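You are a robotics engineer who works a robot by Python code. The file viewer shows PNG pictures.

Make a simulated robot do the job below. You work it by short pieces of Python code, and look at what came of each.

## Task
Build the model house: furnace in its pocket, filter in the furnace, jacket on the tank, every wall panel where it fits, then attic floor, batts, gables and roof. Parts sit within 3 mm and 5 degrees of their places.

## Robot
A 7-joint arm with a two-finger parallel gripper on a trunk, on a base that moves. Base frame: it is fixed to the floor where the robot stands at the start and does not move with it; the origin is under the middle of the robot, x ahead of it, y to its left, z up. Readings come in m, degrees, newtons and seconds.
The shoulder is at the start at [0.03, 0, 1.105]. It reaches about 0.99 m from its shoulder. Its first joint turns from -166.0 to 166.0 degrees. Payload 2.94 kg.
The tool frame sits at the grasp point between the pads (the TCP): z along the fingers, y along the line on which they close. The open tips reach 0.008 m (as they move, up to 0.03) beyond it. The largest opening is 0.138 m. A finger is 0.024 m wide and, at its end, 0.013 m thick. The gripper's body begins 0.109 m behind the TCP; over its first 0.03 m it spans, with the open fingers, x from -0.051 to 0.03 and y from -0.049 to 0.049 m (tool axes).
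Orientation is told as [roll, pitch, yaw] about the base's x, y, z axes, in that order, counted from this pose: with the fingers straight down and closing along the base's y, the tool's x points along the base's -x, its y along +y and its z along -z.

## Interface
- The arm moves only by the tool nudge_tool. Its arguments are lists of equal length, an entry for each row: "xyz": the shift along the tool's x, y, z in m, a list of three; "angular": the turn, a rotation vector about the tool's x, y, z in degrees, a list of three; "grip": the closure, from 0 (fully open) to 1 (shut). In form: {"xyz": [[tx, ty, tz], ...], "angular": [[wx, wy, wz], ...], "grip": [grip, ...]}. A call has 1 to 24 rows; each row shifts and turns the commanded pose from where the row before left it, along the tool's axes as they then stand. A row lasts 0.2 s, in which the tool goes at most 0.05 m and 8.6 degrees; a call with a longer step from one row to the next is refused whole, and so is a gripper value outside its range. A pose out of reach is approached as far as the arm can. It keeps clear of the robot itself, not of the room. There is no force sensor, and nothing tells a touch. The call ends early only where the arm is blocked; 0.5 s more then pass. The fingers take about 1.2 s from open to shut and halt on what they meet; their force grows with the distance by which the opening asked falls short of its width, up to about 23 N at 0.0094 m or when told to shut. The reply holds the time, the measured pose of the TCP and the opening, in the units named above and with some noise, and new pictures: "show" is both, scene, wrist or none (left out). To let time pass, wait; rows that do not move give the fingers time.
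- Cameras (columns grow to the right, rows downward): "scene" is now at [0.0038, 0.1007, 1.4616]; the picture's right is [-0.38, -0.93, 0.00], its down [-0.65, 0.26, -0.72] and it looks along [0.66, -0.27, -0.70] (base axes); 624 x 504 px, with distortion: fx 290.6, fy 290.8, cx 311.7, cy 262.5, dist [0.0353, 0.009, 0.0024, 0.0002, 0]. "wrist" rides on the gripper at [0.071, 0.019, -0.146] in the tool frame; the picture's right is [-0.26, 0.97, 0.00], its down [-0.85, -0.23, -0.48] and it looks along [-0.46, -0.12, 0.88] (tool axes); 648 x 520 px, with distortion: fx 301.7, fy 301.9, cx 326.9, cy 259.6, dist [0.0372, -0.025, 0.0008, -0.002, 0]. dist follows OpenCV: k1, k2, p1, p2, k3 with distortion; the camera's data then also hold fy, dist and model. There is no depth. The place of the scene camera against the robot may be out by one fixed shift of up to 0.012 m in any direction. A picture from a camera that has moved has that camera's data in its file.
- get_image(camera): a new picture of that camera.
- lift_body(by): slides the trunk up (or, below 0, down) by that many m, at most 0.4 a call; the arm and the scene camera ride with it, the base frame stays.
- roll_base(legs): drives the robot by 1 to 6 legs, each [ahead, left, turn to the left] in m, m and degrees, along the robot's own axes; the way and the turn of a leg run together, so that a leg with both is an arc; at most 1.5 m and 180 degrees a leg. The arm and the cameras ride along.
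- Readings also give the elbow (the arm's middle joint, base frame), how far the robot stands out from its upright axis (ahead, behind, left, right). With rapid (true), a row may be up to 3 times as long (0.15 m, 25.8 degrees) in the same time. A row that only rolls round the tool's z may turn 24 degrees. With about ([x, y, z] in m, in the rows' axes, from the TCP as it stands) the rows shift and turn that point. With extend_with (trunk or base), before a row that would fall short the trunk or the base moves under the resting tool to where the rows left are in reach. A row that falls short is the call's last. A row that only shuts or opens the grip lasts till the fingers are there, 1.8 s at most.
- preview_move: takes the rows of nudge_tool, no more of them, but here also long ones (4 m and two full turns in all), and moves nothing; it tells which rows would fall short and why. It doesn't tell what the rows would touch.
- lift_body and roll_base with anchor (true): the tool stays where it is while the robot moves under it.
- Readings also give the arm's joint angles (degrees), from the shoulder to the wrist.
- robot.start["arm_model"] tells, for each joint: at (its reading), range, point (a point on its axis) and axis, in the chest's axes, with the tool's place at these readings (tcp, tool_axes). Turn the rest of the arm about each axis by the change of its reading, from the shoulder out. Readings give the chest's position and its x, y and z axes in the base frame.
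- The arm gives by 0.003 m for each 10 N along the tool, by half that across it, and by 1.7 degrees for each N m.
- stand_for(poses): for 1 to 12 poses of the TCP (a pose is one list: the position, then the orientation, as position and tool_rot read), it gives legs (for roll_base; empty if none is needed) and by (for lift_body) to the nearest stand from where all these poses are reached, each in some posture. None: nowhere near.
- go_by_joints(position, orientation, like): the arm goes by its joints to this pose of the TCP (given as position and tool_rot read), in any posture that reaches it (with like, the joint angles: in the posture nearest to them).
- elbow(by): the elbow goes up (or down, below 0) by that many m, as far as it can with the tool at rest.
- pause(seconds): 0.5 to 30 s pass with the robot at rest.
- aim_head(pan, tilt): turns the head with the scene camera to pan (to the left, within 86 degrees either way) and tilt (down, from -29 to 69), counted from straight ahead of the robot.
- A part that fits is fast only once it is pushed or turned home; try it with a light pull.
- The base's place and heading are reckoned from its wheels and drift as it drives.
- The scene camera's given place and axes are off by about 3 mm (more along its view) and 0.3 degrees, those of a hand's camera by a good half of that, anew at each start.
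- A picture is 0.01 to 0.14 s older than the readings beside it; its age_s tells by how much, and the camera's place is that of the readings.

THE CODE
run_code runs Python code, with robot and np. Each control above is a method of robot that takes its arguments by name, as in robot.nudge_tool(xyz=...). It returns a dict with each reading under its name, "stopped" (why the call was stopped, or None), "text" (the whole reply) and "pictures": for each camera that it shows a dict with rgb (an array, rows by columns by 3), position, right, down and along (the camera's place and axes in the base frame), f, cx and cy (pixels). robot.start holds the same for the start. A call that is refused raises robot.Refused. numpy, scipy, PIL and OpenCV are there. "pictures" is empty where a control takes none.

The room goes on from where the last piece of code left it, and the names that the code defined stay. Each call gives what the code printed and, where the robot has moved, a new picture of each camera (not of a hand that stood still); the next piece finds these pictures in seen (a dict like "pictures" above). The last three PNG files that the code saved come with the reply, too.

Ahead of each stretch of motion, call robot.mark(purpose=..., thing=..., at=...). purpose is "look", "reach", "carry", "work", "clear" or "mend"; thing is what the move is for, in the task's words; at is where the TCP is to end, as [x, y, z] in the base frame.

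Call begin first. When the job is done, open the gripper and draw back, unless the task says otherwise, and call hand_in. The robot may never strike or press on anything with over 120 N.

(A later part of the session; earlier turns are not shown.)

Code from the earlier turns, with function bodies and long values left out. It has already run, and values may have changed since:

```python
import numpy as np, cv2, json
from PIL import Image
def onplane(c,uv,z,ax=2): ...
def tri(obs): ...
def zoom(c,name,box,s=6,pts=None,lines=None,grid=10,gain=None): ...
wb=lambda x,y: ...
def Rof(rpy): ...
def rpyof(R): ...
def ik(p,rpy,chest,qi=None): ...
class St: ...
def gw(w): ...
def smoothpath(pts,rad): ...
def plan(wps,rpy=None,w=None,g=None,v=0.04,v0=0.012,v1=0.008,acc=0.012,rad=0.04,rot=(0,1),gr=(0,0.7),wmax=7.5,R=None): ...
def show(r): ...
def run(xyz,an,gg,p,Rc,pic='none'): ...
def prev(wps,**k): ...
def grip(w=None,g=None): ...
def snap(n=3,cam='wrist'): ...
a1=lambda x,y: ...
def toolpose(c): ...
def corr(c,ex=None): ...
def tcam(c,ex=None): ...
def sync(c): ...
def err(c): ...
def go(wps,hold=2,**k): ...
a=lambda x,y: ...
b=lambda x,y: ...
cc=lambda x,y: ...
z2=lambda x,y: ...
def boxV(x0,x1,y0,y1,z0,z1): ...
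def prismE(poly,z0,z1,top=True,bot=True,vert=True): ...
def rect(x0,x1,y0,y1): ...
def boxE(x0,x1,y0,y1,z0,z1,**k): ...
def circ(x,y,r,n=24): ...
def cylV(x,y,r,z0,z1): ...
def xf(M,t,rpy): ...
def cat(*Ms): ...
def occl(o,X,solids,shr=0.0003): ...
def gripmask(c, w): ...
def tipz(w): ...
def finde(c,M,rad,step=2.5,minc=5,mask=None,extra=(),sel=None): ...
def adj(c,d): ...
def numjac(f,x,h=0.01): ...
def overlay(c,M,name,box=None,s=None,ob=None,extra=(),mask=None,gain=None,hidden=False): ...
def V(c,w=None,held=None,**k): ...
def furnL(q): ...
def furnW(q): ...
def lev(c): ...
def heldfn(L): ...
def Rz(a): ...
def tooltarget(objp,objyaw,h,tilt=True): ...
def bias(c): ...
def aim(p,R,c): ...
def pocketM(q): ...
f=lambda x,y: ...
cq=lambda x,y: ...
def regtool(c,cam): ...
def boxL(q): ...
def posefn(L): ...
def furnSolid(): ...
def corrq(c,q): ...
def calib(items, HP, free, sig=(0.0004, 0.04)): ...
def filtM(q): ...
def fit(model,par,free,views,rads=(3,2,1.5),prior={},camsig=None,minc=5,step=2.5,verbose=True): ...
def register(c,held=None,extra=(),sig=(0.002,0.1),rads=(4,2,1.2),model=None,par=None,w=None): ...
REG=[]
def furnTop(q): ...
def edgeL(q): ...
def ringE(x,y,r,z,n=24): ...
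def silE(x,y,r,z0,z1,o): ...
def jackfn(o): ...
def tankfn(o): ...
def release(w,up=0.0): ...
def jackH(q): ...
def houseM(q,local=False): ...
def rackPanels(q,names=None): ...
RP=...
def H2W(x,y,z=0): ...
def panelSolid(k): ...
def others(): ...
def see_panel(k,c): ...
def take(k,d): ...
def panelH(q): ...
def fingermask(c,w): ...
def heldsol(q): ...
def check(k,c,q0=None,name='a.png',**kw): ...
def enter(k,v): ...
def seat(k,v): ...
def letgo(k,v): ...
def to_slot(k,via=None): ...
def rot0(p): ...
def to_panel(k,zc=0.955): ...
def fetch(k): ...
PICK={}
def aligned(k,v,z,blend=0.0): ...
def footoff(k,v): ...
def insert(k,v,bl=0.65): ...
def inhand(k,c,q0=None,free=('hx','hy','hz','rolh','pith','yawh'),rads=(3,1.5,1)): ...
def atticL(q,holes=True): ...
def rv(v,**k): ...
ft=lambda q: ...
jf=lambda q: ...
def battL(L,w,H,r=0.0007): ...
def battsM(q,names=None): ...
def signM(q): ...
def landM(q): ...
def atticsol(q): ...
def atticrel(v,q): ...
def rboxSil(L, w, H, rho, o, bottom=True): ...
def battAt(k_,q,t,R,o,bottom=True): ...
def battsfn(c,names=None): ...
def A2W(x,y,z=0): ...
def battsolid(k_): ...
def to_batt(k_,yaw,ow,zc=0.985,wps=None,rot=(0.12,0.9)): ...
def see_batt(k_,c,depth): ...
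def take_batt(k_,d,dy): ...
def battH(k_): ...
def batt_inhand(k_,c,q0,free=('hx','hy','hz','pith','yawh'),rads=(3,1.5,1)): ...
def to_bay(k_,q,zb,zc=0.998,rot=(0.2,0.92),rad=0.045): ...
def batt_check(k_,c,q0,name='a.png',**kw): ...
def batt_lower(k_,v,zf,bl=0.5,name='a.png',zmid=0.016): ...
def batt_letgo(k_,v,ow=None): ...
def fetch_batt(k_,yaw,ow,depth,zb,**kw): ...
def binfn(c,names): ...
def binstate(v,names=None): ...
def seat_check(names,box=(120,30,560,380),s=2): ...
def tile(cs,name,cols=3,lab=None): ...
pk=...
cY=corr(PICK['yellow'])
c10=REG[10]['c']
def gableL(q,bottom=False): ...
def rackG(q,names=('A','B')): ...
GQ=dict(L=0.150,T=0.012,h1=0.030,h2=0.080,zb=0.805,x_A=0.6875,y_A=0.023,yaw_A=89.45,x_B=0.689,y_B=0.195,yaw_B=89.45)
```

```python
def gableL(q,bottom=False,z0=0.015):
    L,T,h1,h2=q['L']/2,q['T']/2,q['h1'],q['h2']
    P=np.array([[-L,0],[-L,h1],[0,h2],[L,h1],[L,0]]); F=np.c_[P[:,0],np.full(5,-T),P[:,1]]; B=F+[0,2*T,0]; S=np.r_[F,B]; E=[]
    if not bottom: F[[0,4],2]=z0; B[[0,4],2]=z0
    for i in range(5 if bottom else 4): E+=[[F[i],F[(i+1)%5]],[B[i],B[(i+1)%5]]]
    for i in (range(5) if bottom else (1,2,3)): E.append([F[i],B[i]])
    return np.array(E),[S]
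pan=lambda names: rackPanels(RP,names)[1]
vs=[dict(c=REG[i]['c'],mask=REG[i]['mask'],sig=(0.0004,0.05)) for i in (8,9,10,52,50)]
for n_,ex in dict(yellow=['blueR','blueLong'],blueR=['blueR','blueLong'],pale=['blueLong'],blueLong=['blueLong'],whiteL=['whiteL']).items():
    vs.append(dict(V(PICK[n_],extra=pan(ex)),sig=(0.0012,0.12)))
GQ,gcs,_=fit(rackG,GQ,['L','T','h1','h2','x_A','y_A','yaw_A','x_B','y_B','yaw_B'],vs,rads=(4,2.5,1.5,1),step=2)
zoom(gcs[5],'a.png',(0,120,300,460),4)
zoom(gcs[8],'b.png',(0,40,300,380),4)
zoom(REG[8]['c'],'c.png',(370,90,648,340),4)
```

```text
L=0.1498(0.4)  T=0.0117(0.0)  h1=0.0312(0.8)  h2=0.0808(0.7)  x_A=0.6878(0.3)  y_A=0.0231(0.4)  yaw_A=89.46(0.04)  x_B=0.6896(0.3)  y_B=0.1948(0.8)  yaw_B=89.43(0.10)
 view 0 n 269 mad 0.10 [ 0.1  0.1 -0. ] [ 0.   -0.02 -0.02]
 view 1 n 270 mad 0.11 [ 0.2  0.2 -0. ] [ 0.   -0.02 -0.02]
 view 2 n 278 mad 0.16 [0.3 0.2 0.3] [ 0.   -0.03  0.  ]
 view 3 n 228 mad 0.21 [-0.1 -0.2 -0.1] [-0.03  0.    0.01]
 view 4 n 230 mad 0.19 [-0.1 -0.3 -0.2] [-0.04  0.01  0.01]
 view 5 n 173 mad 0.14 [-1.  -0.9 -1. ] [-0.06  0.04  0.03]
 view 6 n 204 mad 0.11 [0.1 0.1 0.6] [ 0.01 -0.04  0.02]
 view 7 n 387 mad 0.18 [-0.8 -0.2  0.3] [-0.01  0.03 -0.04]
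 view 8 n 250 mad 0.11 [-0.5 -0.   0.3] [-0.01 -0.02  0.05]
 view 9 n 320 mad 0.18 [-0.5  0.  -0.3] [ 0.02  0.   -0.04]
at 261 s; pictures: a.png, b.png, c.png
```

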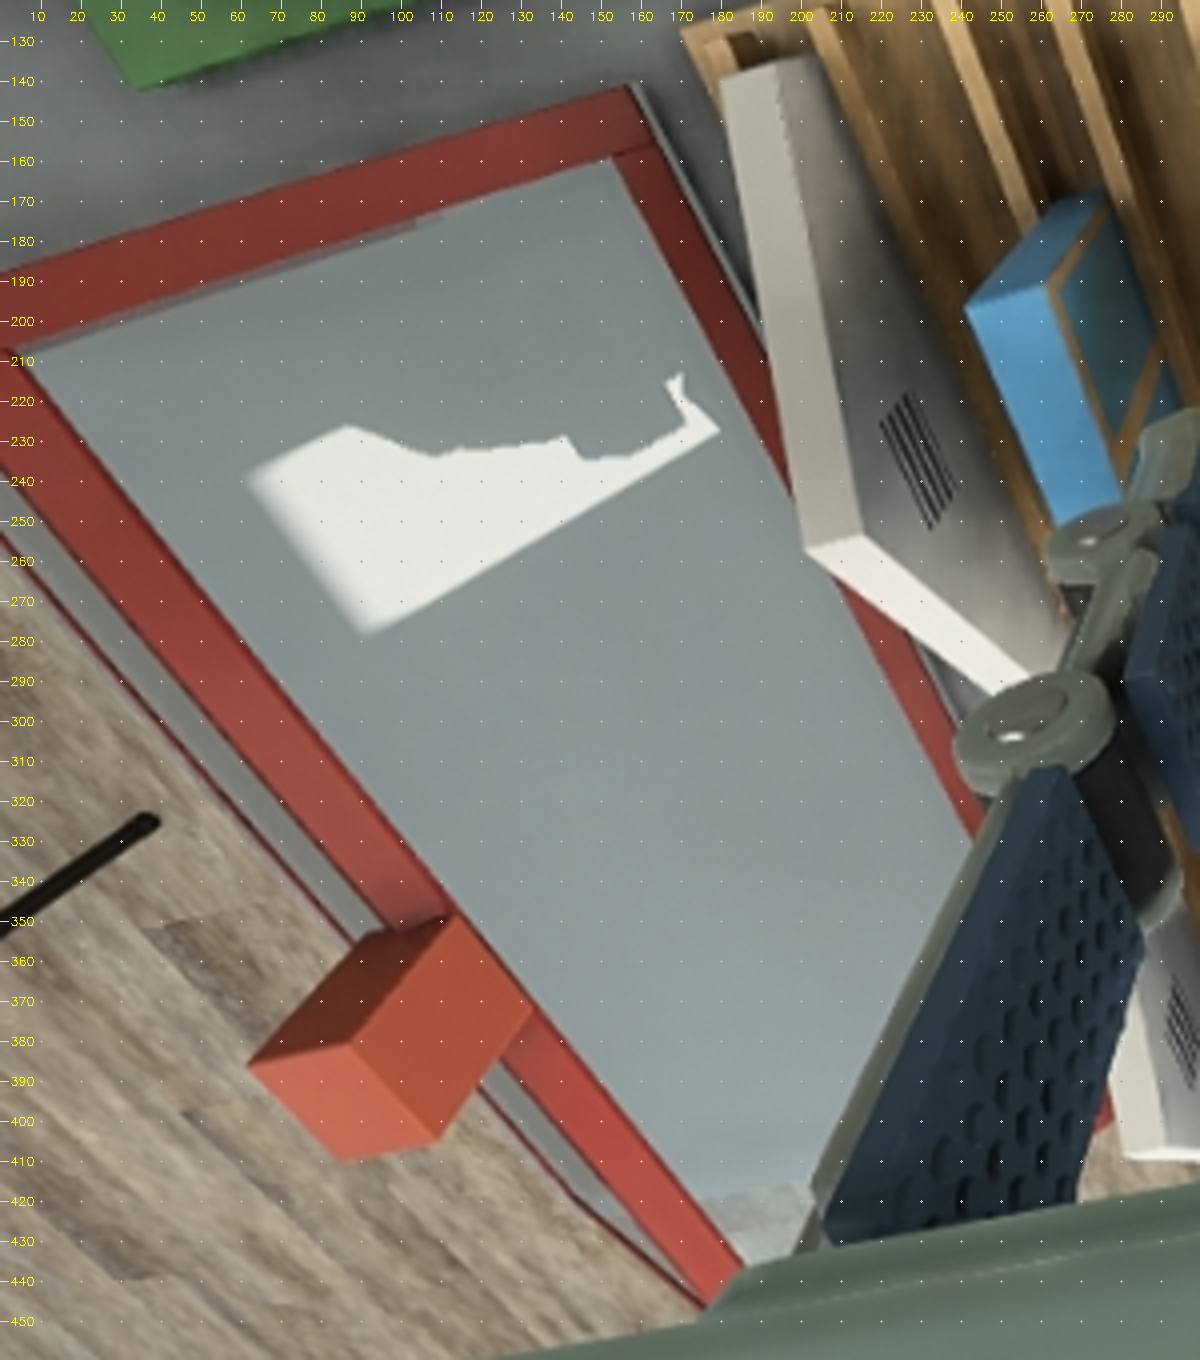

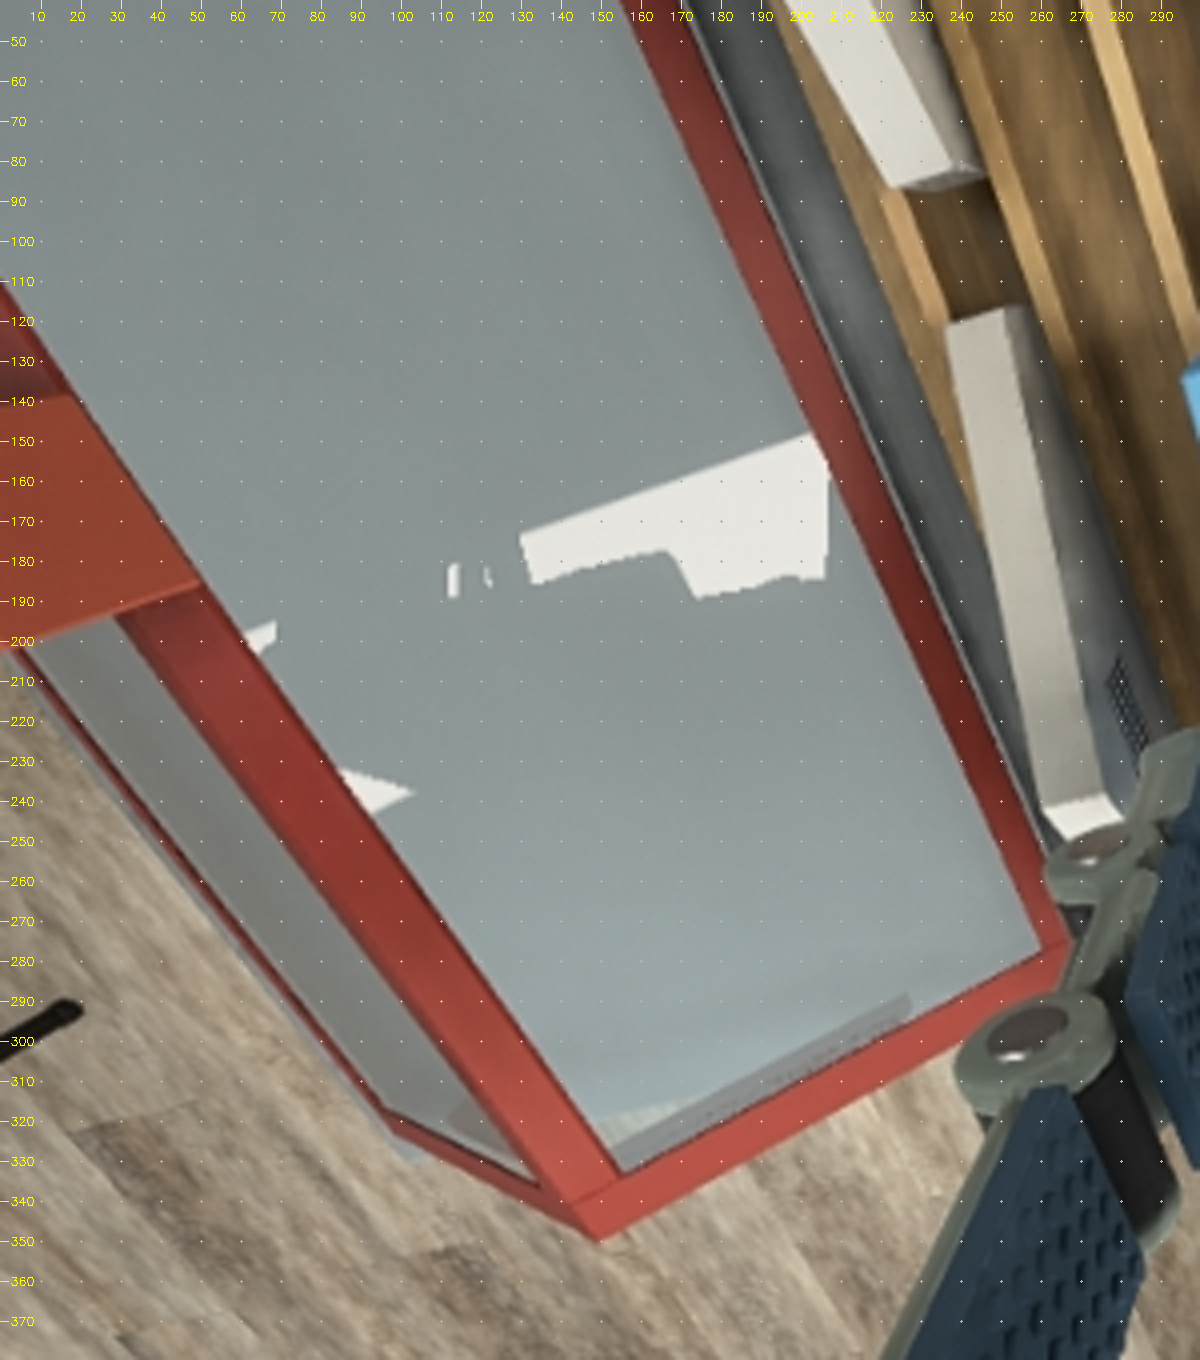

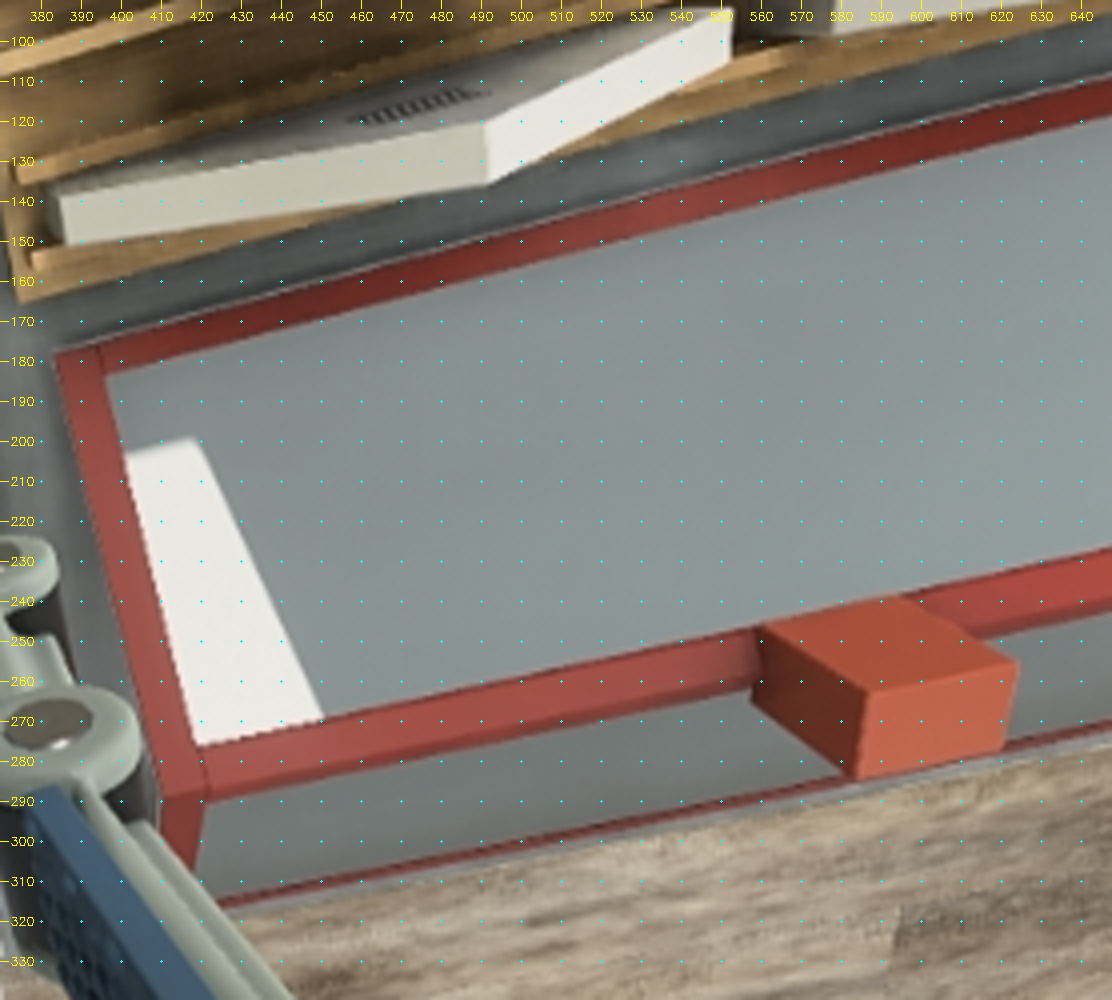

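```python
c5,c6,c7,c8,c9=gcs[5:10]; r8=gcs[0]
for nm,o in dict(ch_mm=[(c5,(87,380.5)),(r8,(586,262.5))],ch_pm=[(c5,(61.5,385.5)),(r8,(584,284.5))],ch_mp=[(c5,(109,405)),(r8,(624,255))],ch_pp=[(c5,(86,410)),(r8,(620,277))],
   base_m=[(c5,(113.5,347.5)),(r8,(559,246))],base_p=[(c5,(133,372)),(r8,(595,238)),(c8,(50,184.5))],eave_m=[(c5,(157,141)),(r8,(383,178))],in_m=[(c5,(152.5,158.5)),(r8,(396,183.5))]).items():
    X,r_=tri(o); print(nm,X.round(4),r_)
zoom(c7,'a.png',(0,180,280,400),5)
zoom(c6,'b.png',(0,100,330,440),4)
zoom(c9,'c.png',(0,180,280,400),5)
```

```text
ch_mm [0.8192 0.0921 0.9068] [[-0.1, -0.5], [0.5, 0.0]]
ch_pm [0.843  0.0921 0.9072] [[0.0, 0.3], [-0.4, -0.0]]
ch_mp [0.8198 0.123  0.9072] [[-0.0, -0.1], [0.2, 0.0]]
ch_pp [0.8442 0.1244 0.9062] [[-0.0, -0.1], [0.1, 0.0]]
base_m [0.8209 0.0922 0.8704] [[0.0, 0.0], [-0.0, -0.0]]
base_p [0.8188 0.123  0.8728] [[0.1, 0.2], [-0.6, -0.4], [-0.8, 0.4]]
eave_m [ 0.7261 -0.056   0.8042] [[-0.0, 0.0], [-0.0, -0.0]]
in_m [ 0.734  -0.0443  0.8102] [[-0.0, 0.4], [-0.3, -0.1]]
at 261 s; pictures: a.png, b.png, c.png
```

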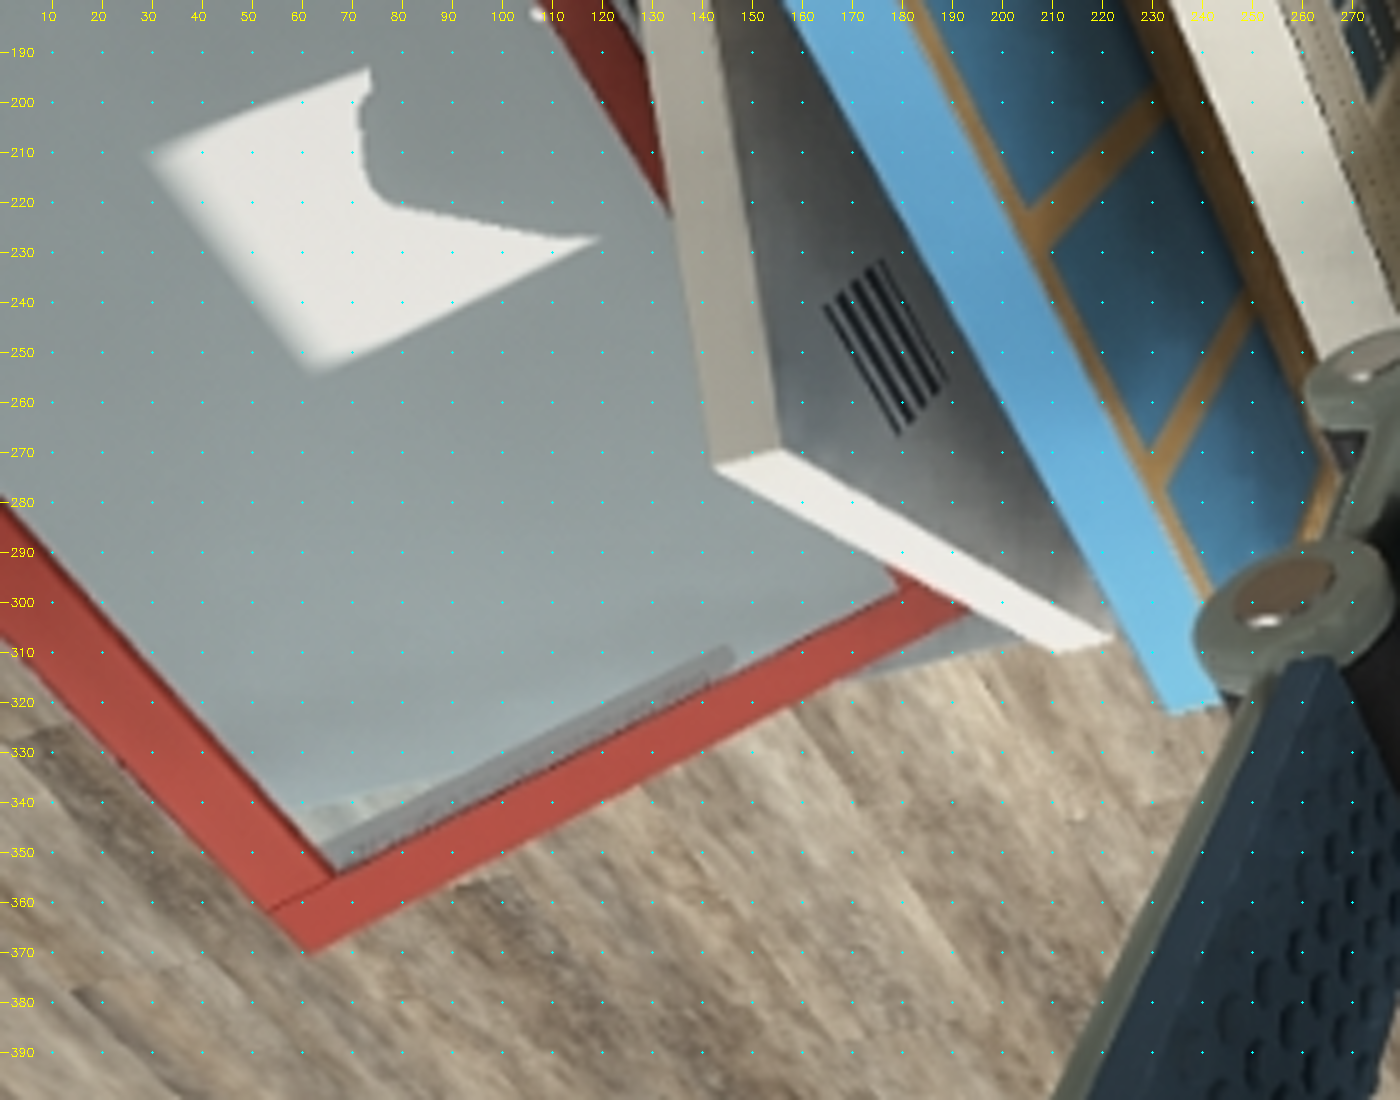

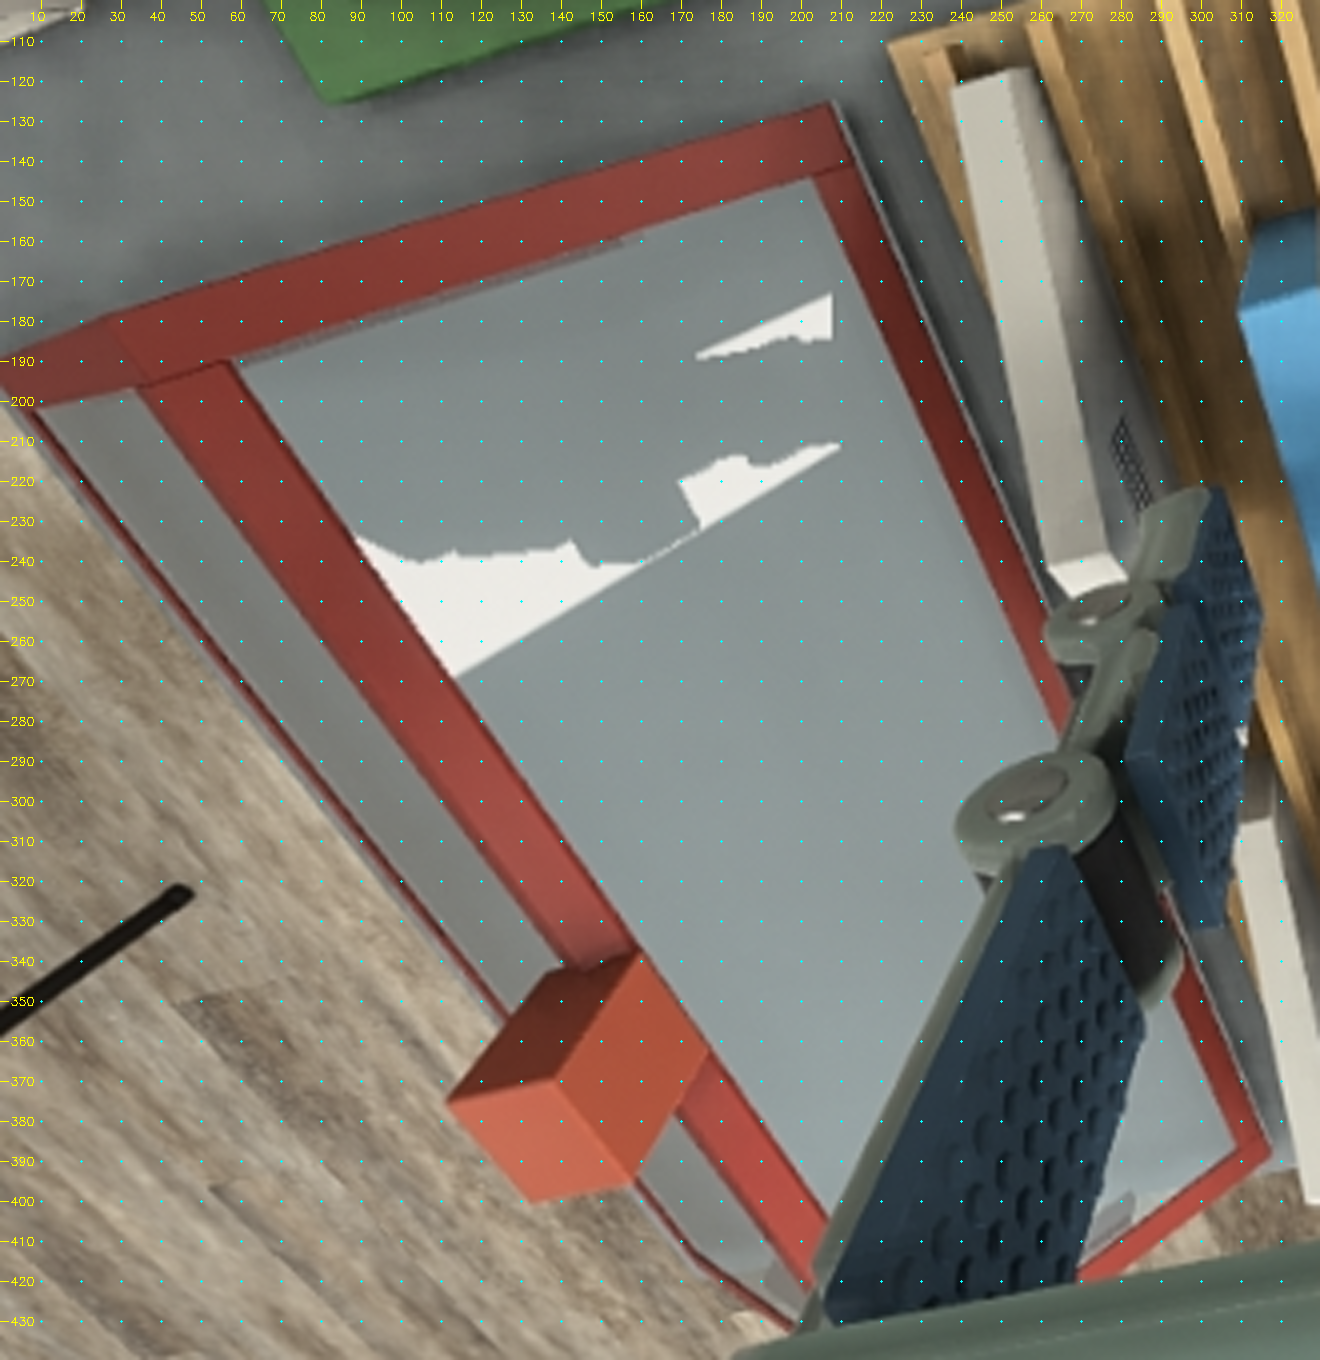

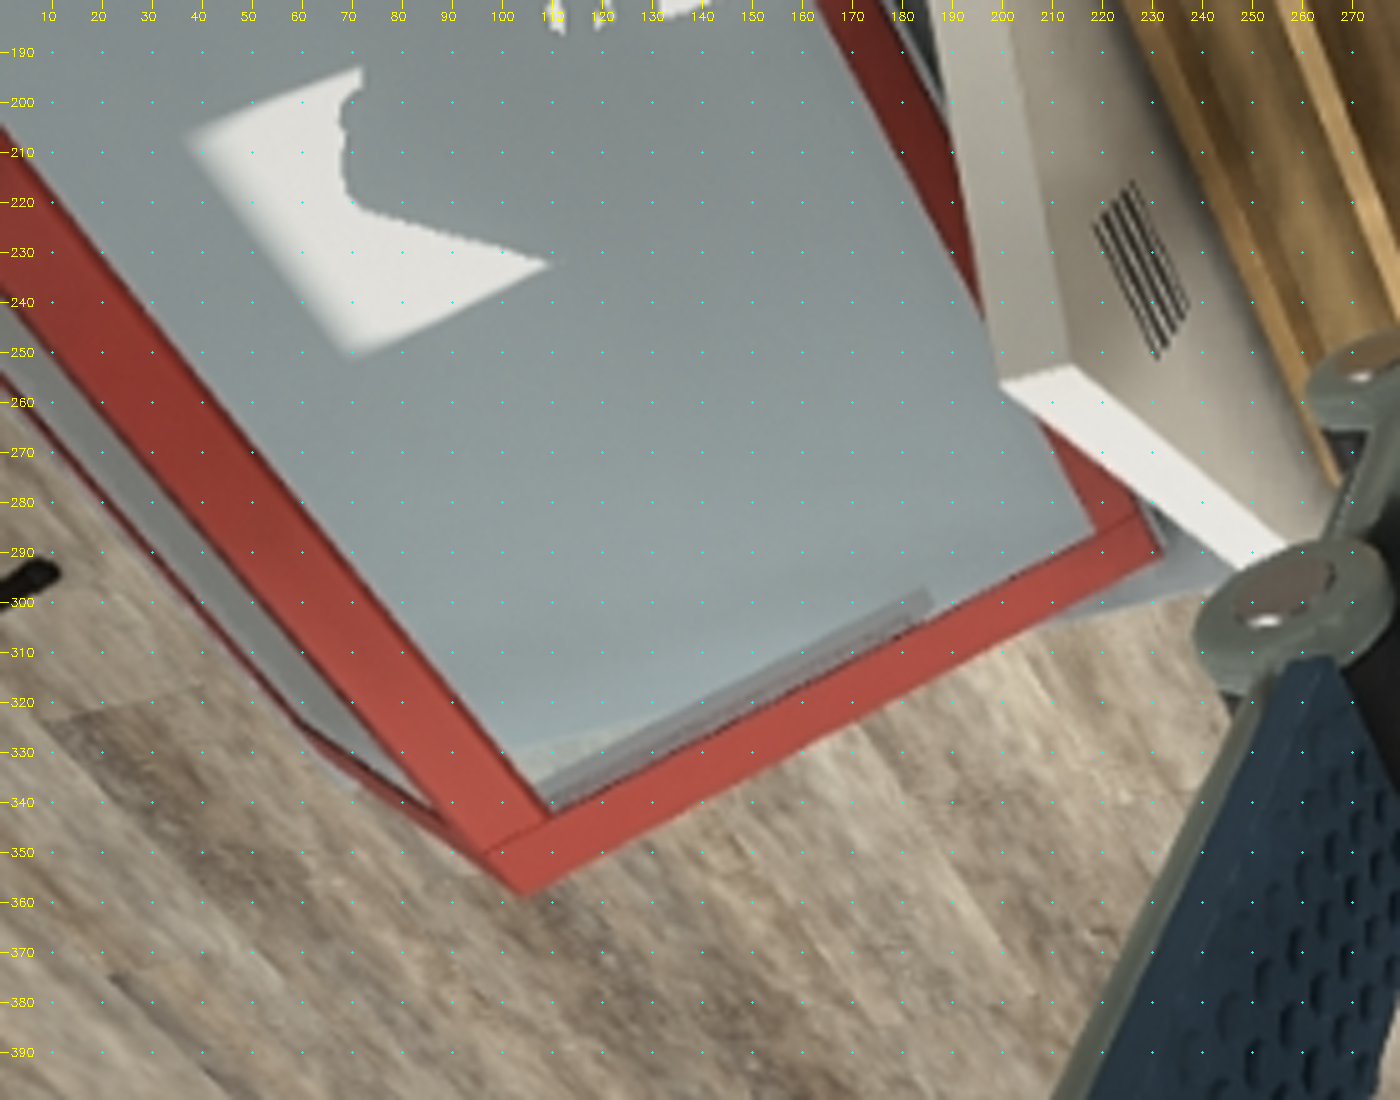

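```python
def roofL(q,lips=False):
    s=q['s100']*10; zr=q['zr']; Z=lambda x,d=0: zr-s*abs(x)-d; E=[]
    yo,yi,xe,x1,xr=q['yo'],q['yi'],q['xe'],q['x1'],q['xr']; d=q['ds']
    for a in(-1,1):
        for b in(-1,1):
            E+=[[[0,b*yo,zr],[a*xe,b*yo,Z(xe)]],[[a*xr,b*yi,Z(xr)],[a*x1,b*yi,Z(x1)]]]
        E+=[[[a*xe,-yo,Z(xe,d)],[a*xe,yo,Z(xe,d)]],[[a*x1,-yi,Z(x1,d)],[a*x1,yi,Z(x1,d)]],[[a*xr,-yi,Z(xr,d)],[a*xr,yi,Z(xr,d)]]]
    E.append([[0,-yi,zr-d],[0,yi,zr-d]])
    cx,cy,ch=q['cx'],q['cy'],q['ch']
    E=np.r_[np.array(E,float),boxE(-cx,cx,-cy,cy,zr-s*cx,ch,bot=False)]
    S=[boxV(-cx,cx,-cy,cy,zr-0.015,ch),np.array([[x,y,z] for y in(-yo+.001,yo-.001) for x,z in((0,zr-0.0025),(-xe,Z(xe)-0.0025),(xe,Z(xe)-0.0025))])]
    return E,S
RQ=dict(x=0.8315,y=0.108,z=0.799,yaw=-0.55,s100=0.0667,zr=0.076,yo=0.163,yi=0.151,xe=0.104,x1=0.096,xr=0.009,ds=0.0004,cx=0.012,cy=0.016,ch=0.108)
roofW=posefn(roofL)
gS=rackG(GQ)[1]
rvs=[dict(v_,c=c_,extra=list(v_.get('extra',[]))+gS,sig=(0.0004,0.05)) for v_,c_ in zip(vs,gcs)]
RQ,rcs,_=fit(roofW,RQ,['x','y','yaw','s100','zr','yo','yi','xe','x1','xr','cx','cy','ch'],rvs,rads=(4,2.5,1.5,1),step=3,minc=6)
overlay(rcs[6],roofW(RQ),'a.png',(0,100,330,440),4)
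overlay(rcs[8],roofW(RQ),'b.png',(0,40,300,380),4)
overlay(rcs[0],roofW(RQ),'c.png',(370,90,648,340),4)
```

```text
x=0.8307(0.4)  y=0.1068(0.3)  yaw=-0.59(0.02)  s100=0.0673(0.1)  zr=0.0772(0.4)  yo=0.1645(0.2)  yi=0.1524(0.2)  xe=0.1036(0.2)  x1=0.0955(0.2)  xr=0.0097(0.0)  cx=0.0118(0.1)  cy=0.0155(0.1)  ch=0.1087(0.3)
 view 0 n 550 mad 0.17 [-0.1  0.1 -0.1] [-0.    0.02  0.  ]
 view 1 n 520 mad 0.16 [-0.1 -0.  -0.1] [-0.    0.01 -0.  ]
 view 2 n 374 mad 0.11 [ 0.1  0.1 -0.1] [-0.    0.01 -0.01]
 view 3 n 435 mad 0.13 [-0.3 -0.1  0.2] [ 0.01 -0.04  0.  ]
 view 4 n 471 mad 0.14 [-0.2 -0.   0.1] [ 0.   -0.01  0.01]
 view 5 n 551 mad 0.17 [ 0.5 -0.  -0. ] [-0.03  0.07  0.01]
 view 6 n 527 mad 0.12 [-0.2 -0.2 -0. ] [-0.   -0.03  0.  ]
 view 7 n 282 mad 0.19 [ 0.3  0.2 -0.1] [-0.    0.01  0.02]
 view 8 n 489 mad 0.10 [-0.1  0.1  0.1] [0.02 0.02 0.  ]
 view 9 n 421 mad 0.16 [0.2 0.1 0. ] [ 0.02  0.03 -0.01]
at 261 s; pictures: a.png, b.png, c.png
```

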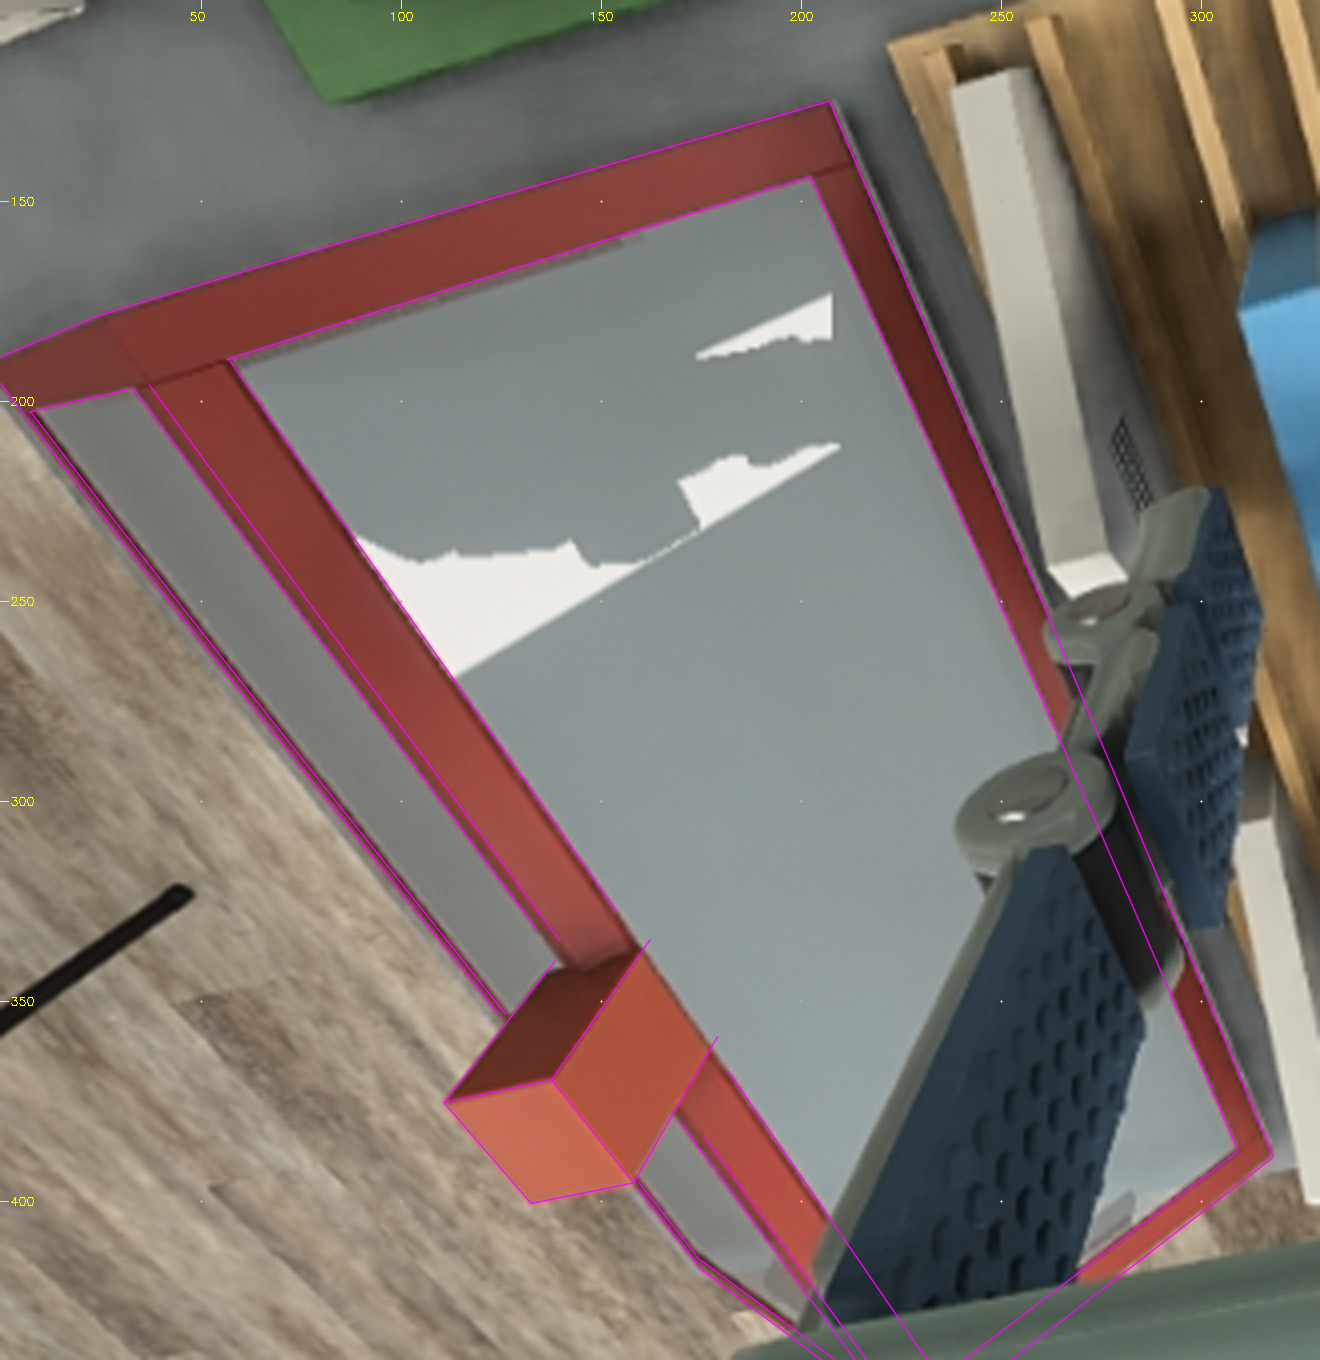

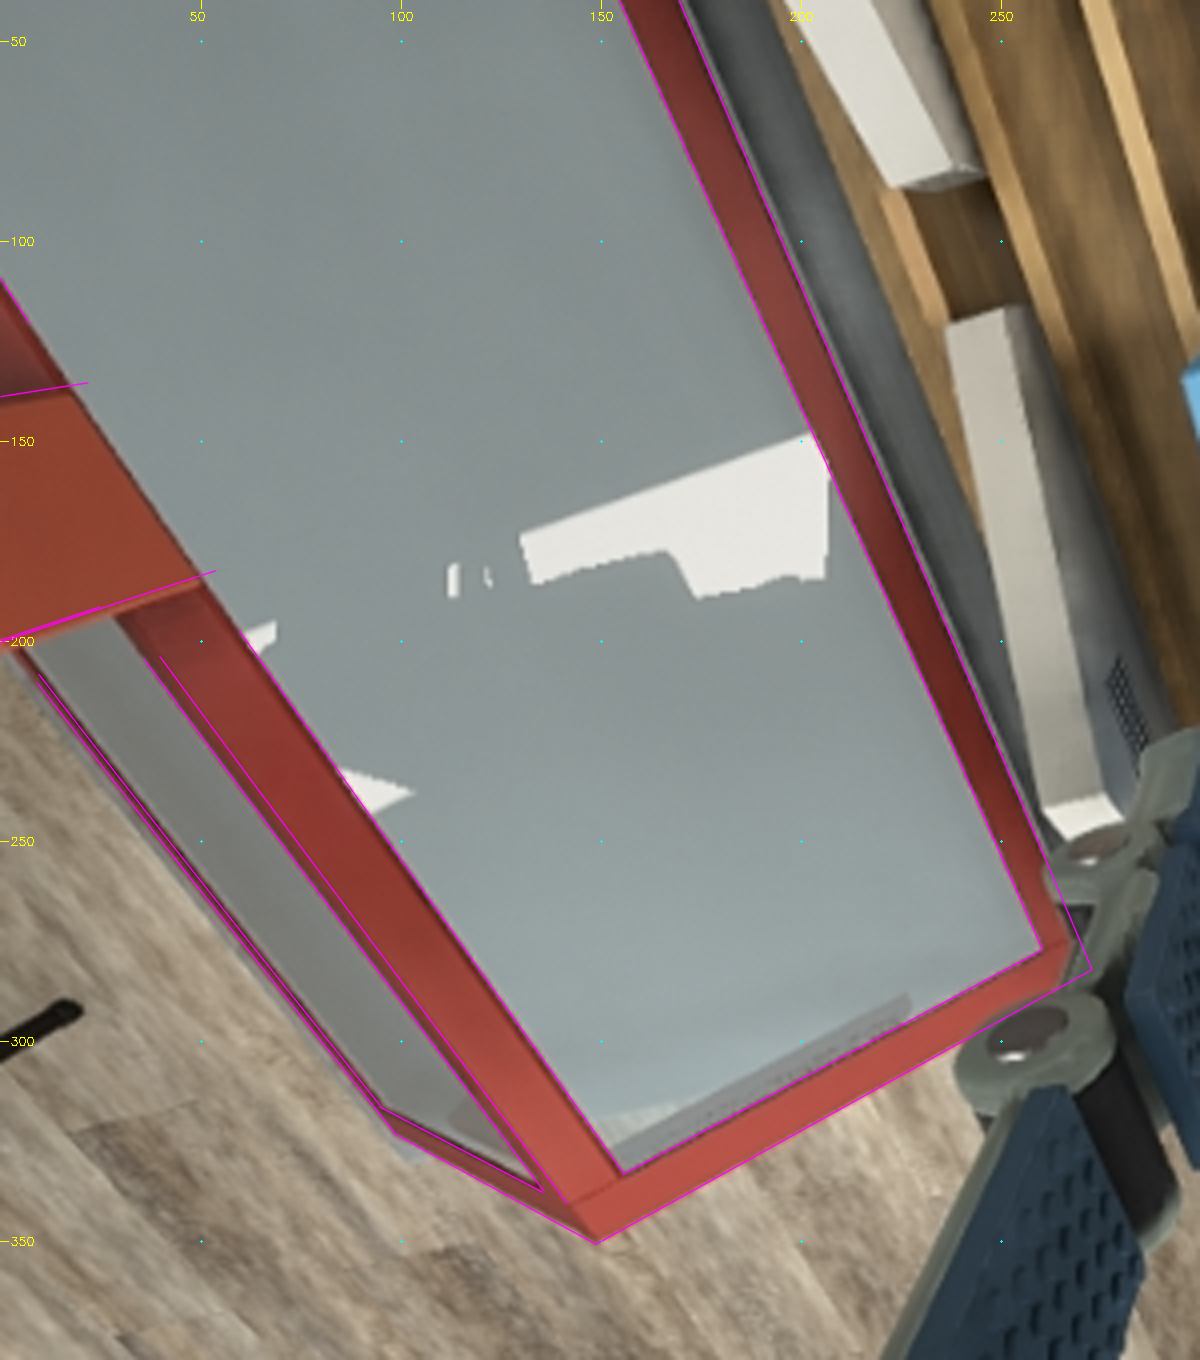

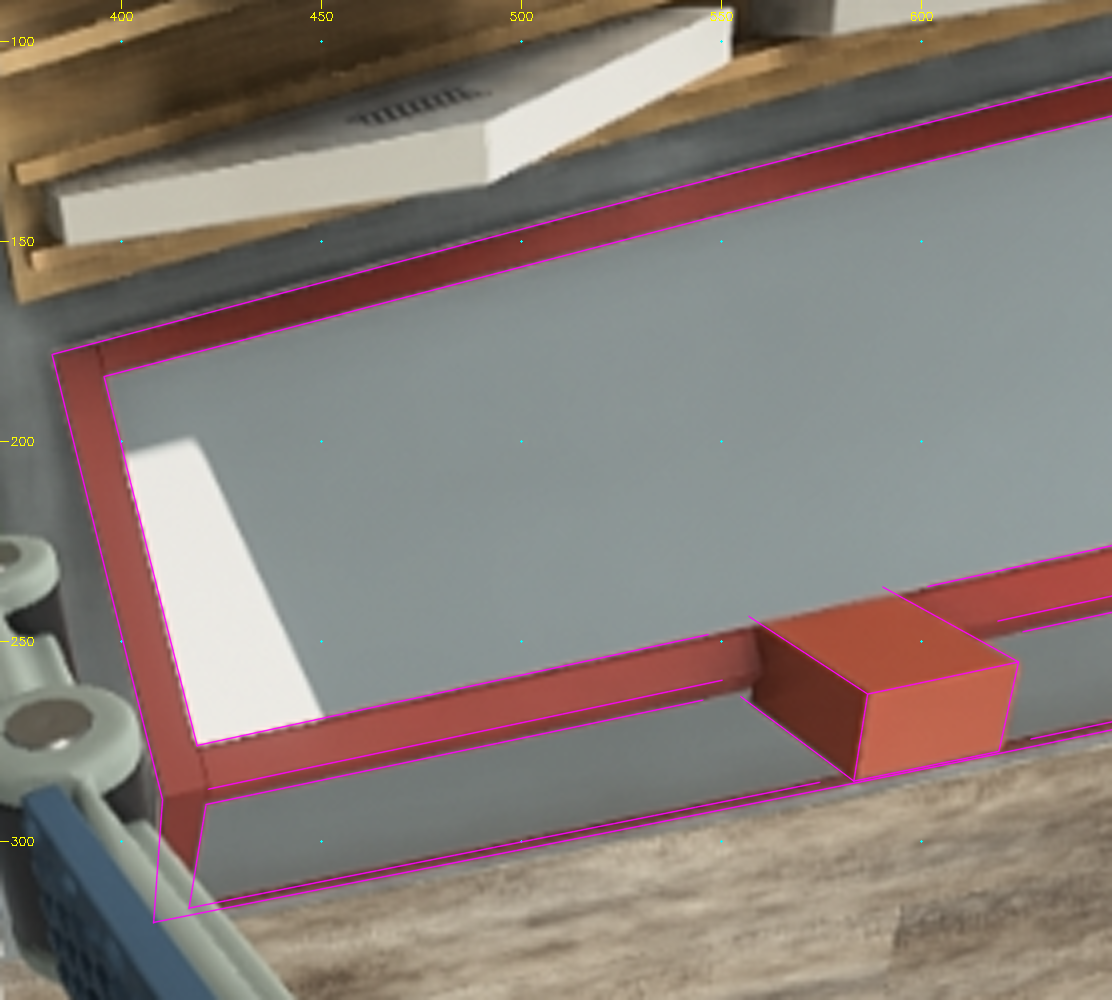

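```python
c5,c6,c7,c8,c9=rcs[5:10]
def toR(X): return (np.array(X)-[RQ['x'],RQ['y'],RQ['z']])@Rz(RQ['yaw'])
X,r_=tri([(c7,(145.3,308.3)),(c8,(226.5,288)),(c9,(184.5,297)),(c6,(282.5,398))]); print(toR(X).round(4),r_)
def enh(c,box,name,s=8,lo=105,hi=175):
    im=np.clip((c['rgb'].astype(float)-lo)/(hi-lo),0,1)*255; zoom(im.astype(np.uint8),name,box,s)
enh(c6,(40,135,200,205),'a.png',9,90,160)
enh(c9,(90,280,230,360),'b.png',10,110,190)
enh(c8,(90,275,240,350),'c.png',10,90,190)
```

```text
[-0.0618  0.151   0.0219] [[-0.3, 0.2], [-0.3, 0.0], [0.2, 0.1], [0.3, -0.4]]
at 261 s; pictures: a.png, b.png, c.png
```

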